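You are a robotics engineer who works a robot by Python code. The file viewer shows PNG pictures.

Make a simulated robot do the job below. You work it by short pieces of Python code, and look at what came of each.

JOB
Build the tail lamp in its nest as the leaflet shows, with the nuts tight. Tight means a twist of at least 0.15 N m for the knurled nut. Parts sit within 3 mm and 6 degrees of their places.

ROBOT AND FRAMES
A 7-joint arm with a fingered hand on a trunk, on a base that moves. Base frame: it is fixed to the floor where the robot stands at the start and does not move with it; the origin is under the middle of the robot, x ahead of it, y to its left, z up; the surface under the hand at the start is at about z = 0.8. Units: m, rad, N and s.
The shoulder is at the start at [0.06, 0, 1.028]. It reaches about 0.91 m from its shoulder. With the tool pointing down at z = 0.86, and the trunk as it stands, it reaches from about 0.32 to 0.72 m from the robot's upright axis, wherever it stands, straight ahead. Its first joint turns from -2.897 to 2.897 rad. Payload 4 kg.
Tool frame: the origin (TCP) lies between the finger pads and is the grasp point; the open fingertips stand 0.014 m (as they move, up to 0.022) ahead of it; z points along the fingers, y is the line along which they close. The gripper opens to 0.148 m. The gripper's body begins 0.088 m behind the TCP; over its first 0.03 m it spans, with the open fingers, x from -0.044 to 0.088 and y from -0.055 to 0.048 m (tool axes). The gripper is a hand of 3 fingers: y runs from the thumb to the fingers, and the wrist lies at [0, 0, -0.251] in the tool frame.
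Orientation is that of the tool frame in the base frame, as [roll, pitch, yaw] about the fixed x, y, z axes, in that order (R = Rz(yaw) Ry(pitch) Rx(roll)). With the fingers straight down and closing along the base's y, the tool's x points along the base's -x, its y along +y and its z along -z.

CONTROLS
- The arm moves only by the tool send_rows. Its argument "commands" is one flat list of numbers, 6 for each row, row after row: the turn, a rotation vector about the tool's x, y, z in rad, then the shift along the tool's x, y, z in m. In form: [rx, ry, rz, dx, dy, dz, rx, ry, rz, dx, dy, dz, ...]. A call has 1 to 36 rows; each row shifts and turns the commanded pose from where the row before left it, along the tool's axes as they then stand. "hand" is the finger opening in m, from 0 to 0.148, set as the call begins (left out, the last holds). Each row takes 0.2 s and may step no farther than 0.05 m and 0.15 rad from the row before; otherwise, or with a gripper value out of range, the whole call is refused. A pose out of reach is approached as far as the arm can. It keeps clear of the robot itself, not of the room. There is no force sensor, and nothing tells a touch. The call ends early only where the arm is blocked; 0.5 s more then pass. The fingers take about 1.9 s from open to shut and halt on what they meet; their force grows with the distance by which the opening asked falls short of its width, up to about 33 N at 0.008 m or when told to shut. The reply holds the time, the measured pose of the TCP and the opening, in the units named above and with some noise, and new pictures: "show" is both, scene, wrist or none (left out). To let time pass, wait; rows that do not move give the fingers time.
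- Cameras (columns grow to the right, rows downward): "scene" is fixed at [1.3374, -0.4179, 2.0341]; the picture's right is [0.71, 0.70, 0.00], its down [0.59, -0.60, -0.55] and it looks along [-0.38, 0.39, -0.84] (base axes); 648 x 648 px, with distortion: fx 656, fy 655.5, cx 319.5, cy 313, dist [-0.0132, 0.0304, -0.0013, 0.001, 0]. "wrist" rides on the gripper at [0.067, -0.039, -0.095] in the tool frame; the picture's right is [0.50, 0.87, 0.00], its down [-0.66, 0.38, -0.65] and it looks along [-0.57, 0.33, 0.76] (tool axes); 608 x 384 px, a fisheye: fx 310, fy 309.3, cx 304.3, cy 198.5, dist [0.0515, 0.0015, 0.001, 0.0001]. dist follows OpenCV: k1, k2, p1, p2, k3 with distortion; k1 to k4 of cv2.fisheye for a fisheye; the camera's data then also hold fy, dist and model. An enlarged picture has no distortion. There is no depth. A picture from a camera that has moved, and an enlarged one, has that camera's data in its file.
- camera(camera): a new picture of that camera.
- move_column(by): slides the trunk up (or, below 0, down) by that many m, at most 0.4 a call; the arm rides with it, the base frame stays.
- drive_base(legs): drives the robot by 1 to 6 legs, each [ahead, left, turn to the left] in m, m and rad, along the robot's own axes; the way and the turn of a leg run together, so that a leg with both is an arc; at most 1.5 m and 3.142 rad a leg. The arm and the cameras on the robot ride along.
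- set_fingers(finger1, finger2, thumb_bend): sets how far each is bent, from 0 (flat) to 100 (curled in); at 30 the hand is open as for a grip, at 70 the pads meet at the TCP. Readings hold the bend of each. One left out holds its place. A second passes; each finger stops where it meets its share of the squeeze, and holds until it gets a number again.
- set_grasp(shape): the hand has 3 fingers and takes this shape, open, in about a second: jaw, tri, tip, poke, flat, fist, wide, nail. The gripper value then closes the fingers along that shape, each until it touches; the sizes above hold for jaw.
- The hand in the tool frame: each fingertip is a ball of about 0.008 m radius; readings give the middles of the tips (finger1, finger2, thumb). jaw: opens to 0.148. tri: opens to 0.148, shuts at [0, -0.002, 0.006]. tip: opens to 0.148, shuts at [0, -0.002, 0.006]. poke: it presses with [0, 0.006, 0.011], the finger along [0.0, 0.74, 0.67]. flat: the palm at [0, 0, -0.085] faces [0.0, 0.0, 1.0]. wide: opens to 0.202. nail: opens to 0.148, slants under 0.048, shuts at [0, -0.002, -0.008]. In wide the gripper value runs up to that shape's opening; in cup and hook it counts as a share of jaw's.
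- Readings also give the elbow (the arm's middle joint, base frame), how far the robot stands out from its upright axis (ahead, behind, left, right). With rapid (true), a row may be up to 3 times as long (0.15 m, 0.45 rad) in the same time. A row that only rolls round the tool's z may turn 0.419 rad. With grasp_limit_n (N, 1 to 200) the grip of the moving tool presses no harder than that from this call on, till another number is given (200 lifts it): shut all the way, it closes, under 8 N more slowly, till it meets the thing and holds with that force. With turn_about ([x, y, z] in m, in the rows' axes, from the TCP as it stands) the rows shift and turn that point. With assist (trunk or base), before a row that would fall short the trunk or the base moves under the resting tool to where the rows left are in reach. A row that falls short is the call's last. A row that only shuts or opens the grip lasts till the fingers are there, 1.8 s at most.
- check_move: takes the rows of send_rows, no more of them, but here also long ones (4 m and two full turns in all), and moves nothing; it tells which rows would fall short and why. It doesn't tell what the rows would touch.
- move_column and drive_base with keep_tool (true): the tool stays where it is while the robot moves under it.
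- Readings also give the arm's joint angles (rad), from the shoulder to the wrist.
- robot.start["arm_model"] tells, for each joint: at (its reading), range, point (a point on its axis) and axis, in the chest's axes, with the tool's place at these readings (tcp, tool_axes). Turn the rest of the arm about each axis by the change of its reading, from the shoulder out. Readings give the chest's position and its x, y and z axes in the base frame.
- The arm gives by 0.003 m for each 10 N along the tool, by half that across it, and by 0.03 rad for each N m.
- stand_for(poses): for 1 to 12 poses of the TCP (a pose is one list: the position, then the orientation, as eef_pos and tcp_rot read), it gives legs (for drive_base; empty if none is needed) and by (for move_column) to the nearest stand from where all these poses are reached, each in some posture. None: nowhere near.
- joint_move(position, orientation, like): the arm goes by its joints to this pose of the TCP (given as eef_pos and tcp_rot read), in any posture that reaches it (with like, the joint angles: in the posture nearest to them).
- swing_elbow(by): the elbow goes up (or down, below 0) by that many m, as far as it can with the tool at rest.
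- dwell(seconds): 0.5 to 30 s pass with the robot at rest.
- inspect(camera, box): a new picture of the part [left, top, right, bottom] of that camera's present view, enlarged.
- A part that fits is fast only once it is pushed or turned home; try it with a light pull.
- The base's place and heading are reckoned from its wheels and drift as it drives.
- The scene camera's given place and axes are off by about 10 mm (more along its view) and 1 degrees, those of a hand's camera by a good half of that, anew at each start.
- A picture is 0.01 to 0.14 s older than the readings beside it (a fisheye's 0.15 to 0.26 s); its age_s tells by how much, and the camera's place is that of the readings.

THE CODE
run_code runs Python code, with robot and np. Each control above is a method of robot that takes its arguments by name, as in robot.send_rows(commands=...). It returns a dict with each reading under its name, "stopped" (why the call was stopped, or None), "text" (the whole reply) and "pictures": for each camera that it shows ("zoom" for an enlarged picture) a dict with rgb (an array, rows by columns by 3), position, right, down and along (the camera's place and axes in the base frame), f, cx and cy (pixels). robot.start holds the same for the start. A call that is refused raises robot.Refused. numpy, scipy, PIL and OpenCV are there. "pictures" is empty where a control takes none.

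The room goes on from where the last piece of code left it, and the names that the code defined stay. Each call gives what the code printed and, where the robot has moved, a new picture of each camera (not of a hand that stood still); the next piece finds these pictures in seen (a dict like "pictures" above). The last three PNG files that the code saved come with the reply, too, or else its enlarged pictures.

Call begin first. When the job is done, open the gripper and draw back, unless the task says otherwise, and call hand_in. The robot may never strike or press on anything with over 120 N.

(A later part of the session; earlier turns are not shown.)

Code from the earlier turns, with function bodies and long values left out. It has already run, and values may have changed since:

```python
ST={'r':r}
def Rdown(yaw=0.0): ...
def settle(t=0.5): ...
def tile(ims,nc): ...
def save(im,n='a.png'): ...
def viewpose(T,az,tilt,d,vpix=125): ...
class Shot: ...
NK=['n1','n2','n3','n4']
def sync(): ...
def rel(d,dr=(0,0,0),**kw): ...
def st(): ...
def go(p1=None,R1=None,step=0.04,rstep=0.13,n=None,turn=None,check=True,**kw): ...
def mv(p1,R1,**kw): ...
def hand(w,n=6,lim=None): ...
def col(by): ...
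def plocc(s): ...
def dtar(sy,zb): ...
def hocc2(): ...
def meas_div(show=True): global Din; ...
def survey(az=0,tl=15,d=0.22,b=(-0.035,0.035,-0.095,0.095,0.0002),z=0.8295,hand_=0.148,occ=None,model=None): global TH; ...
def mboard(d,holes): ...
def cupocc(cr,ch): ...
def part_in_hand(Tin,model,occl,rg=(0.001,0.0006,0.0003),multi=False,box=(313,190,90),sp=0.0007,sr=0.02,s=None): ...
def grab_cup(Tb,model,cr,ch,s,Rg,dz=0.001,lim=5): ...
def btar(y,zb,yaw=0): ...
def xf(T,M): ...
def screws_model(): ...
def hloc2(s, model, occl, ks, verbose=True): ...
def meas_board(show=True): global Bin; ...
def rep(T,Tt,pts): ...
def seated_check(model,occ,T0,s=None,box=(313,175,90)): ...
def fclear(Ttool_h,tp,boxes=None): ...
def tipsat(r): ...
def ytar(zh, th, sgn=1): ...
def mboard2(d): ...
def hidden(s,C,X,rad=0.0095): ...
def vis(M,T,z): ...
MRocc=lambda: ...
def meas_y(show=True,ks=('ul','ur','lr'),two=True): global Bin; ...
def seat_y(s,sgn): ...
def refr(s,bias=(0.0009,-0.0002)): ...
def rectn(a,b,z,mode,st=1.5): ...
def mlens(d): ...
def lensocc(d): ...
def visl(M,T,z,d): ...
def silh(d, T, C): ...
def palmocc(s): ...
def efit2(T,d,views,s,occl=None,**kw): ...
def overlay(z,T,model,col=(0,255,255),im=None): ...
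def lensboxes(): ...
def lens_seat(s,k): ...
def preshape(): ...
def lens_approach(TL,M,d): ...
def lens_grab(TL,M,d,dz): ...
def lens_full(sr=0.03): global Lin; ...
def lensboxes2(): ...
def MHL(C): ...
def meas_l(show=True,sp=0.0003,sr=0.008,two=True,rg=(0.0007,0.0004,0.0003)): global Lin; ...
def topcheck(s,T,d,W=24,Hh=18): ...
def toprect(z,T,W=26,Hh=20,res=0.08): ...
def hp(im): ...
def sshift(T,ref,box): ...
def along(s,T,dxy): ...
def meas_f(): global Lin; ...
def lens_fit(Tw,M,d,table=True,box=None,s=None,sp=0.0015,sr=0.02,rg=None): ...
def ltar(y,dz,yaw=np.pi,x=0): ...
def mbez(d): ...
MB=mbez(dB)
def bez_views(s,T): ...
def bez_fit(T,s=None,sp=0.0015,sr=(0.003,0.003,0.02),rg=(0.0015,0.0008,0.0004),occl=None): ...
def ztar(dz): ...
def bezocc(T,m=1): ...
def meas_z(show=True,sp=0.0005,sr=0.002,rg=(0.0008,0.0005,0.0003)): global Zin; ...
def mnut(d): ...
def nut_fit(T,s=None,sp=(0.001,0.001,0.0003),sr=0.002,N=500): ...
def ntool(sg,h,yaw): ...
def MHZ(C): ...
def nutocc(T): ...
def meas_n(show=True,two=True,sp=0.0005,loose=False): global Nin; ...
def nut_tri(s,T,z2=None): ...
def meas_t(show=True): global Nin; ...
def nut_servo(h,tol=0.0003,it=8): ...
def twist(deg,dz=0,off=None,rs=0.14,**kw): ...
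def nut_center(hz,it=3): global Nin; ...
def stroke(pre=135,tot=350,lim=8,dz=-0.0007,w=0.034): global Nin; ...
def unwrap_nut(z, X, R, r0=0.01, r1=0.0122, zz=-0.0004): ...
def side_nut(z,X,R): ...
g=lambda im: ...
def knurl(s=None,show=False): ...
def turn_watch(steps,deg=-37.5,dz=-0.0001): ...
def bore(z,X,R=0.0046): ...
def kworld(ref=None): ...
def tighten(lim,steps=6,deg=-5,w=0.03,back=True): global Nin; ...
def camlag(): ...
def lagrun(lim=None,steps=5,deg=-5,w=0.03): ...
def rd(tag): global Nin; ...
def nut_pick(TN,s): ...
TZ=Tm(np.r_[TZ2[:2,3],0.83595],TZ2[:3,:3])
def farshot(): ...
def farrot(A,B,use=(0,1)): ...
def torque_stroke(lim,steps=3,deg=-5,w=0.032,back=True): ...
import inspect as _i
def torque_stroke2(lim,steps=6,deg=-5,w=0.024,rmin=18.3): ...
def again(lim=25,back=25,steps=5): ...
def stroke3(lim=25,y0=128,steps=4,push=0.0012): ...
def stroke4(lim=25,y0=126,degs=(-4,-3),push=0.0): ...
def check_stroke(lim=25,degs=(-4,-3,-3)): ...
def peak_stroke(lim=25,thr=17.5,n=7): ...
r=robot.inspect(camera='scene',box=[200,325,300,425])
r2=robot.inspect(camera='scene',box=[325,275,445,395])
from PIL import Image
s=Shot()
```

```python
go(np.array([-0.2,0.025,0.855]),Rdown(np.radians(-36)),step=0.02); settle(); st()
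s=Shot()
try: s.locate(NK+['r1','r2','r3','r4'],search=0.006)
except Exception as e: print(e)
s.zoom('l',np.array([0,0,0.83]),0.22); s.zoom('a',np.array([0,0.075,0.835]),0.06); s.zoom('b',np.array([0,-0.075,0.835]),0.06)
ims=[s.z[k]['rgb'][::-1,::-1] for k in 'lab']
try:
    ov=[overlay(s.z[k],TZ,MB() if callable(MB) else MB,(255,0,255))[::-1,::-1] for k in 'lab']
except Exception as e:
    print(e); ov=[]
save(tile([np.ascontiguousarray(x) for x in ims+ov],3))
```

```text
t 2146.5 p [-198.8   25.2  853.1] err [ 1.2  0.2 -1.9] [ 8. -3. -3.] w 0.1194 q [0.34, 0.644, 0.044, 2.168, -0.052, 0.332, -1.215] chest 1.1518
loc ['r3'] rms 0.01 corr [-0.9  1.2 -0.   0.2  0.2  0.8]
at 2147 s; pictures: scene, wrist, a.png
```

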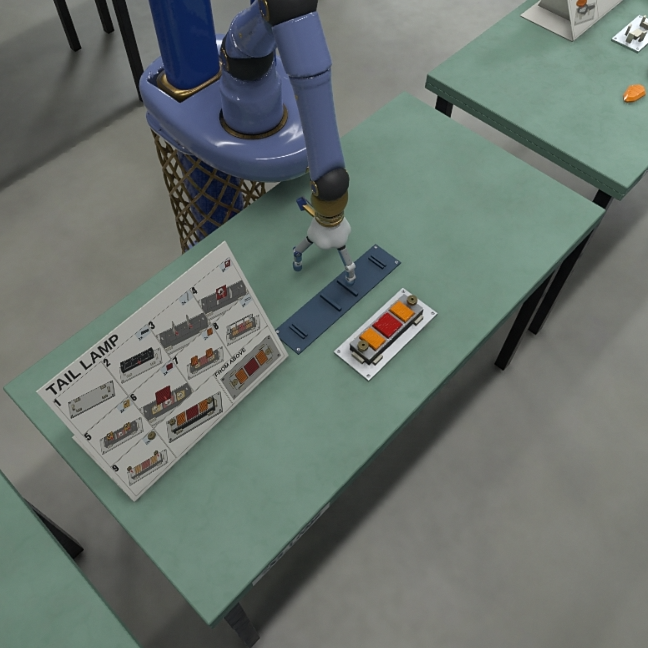

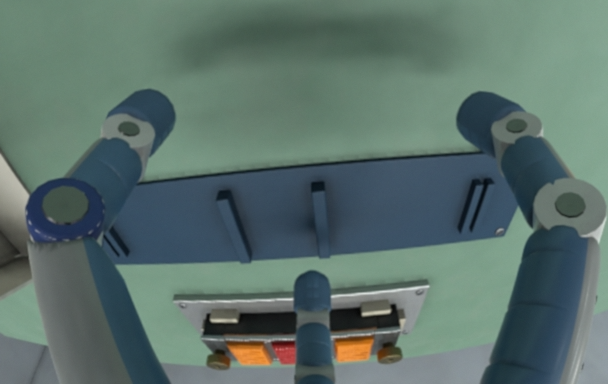

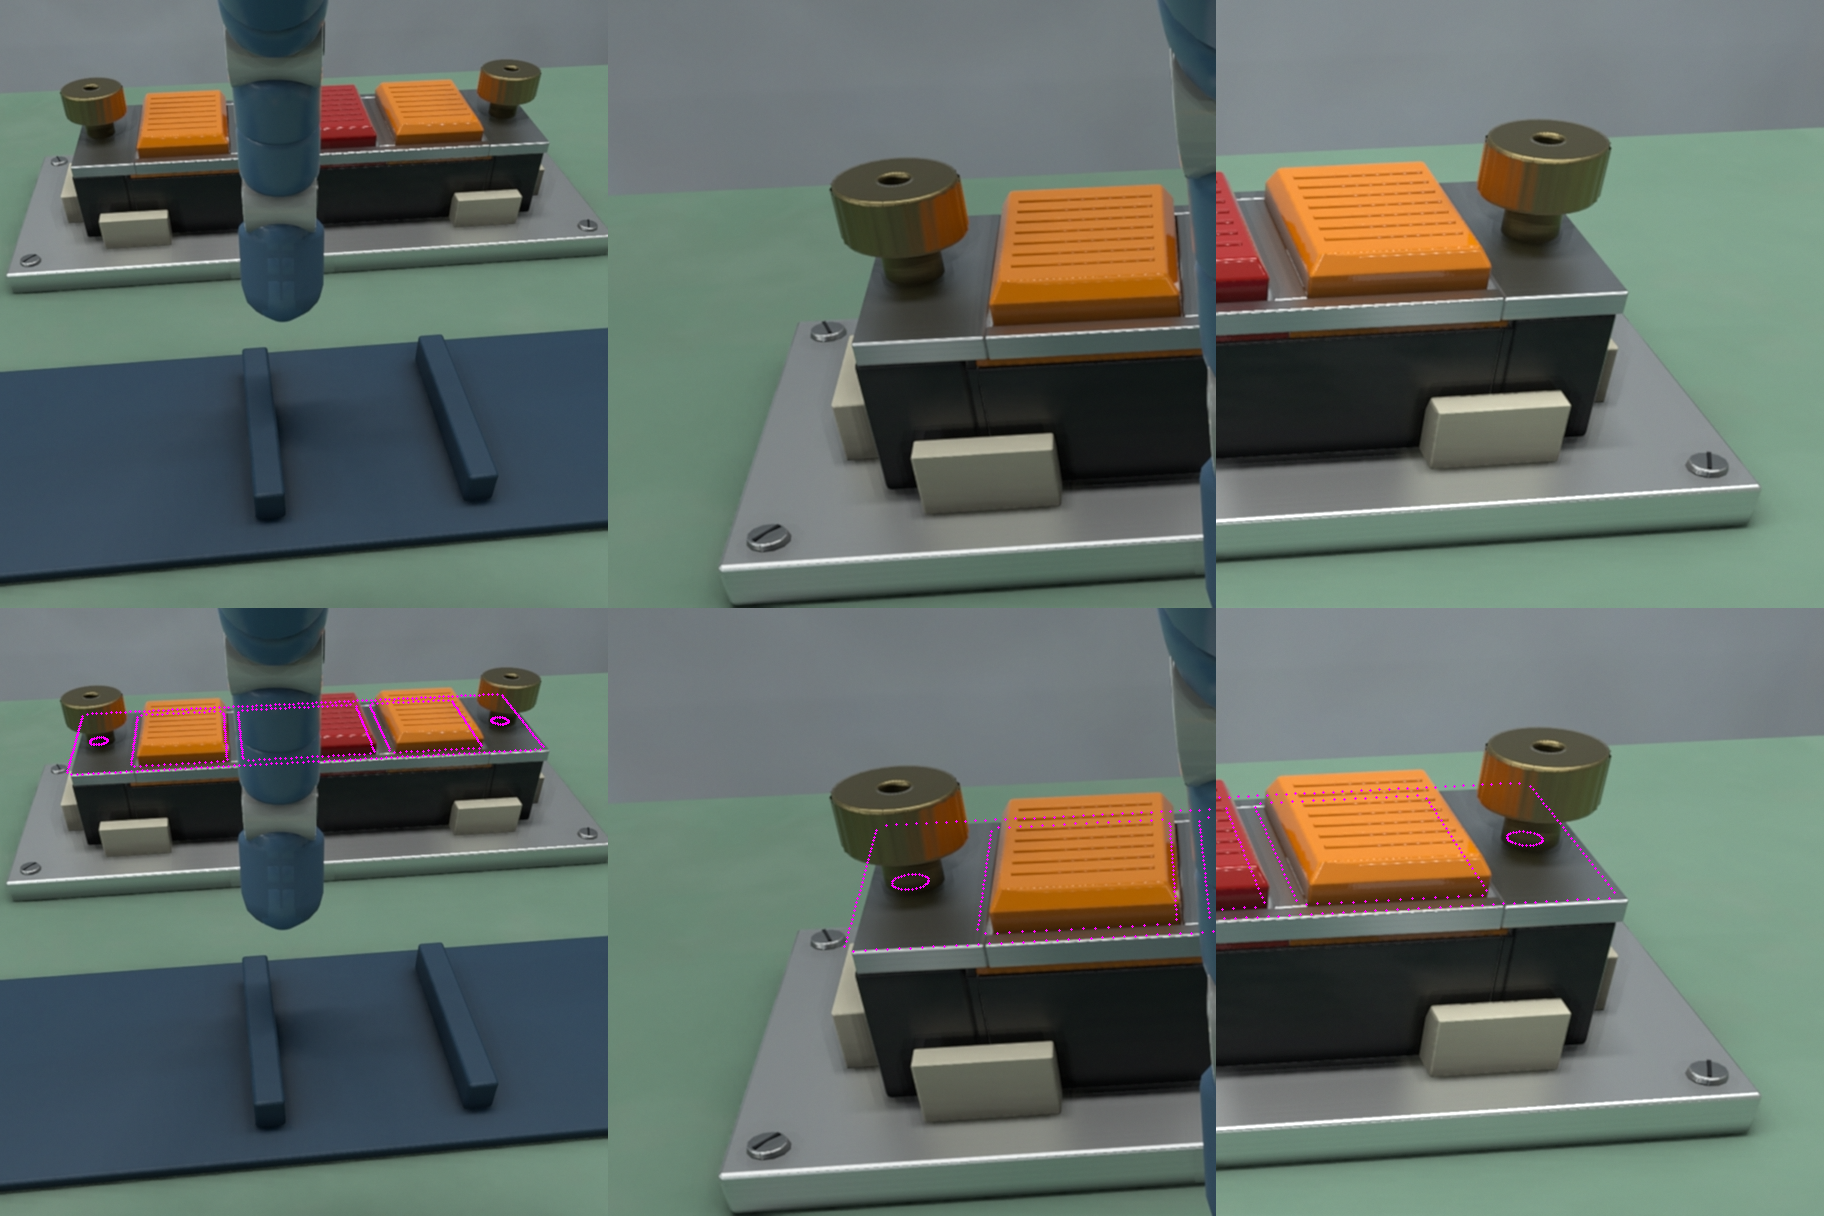

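```python
go(np.array([-0.2,0.08,1.02]),Rdown(np.radians(-30)),step=0.025); hand(0.148,6); robot.dwell(seconds=2); st()
r2=robot.inspect(camera='scene',box=[325,275,445,395]); save(r2['pictures']['zoom']['rgb'])
```

```text
w 0.1481 [30.0, 30.0, 30.0] r [81.8 82.4 82.7] z [5.9 6.4 6.2]
t 2150.7 p [-201.5   80.4 1018.4] err [-1.5  0.4 -1.6] [ 8. -2. -8.] w 0.1481 q [0.269, 0.201, 0.122, 2.157, -0.023, 0.787, -1.194] chest 1.1518
at 2153 s; pictures: scene, wrist, a.png
```

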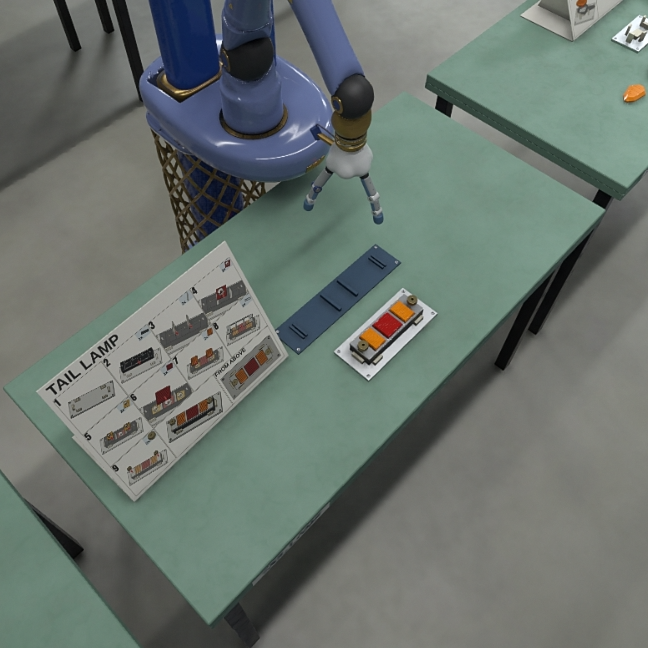

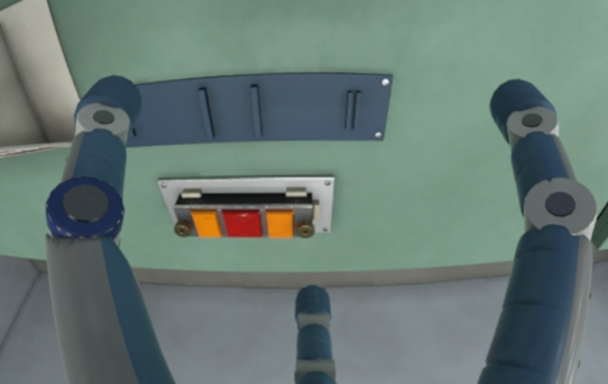

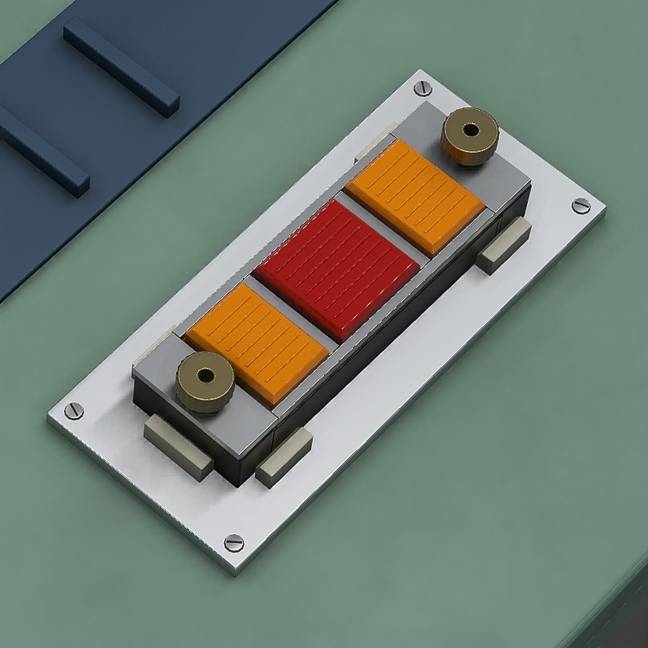

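Request:
hand_in()

```text
Handed in.
```

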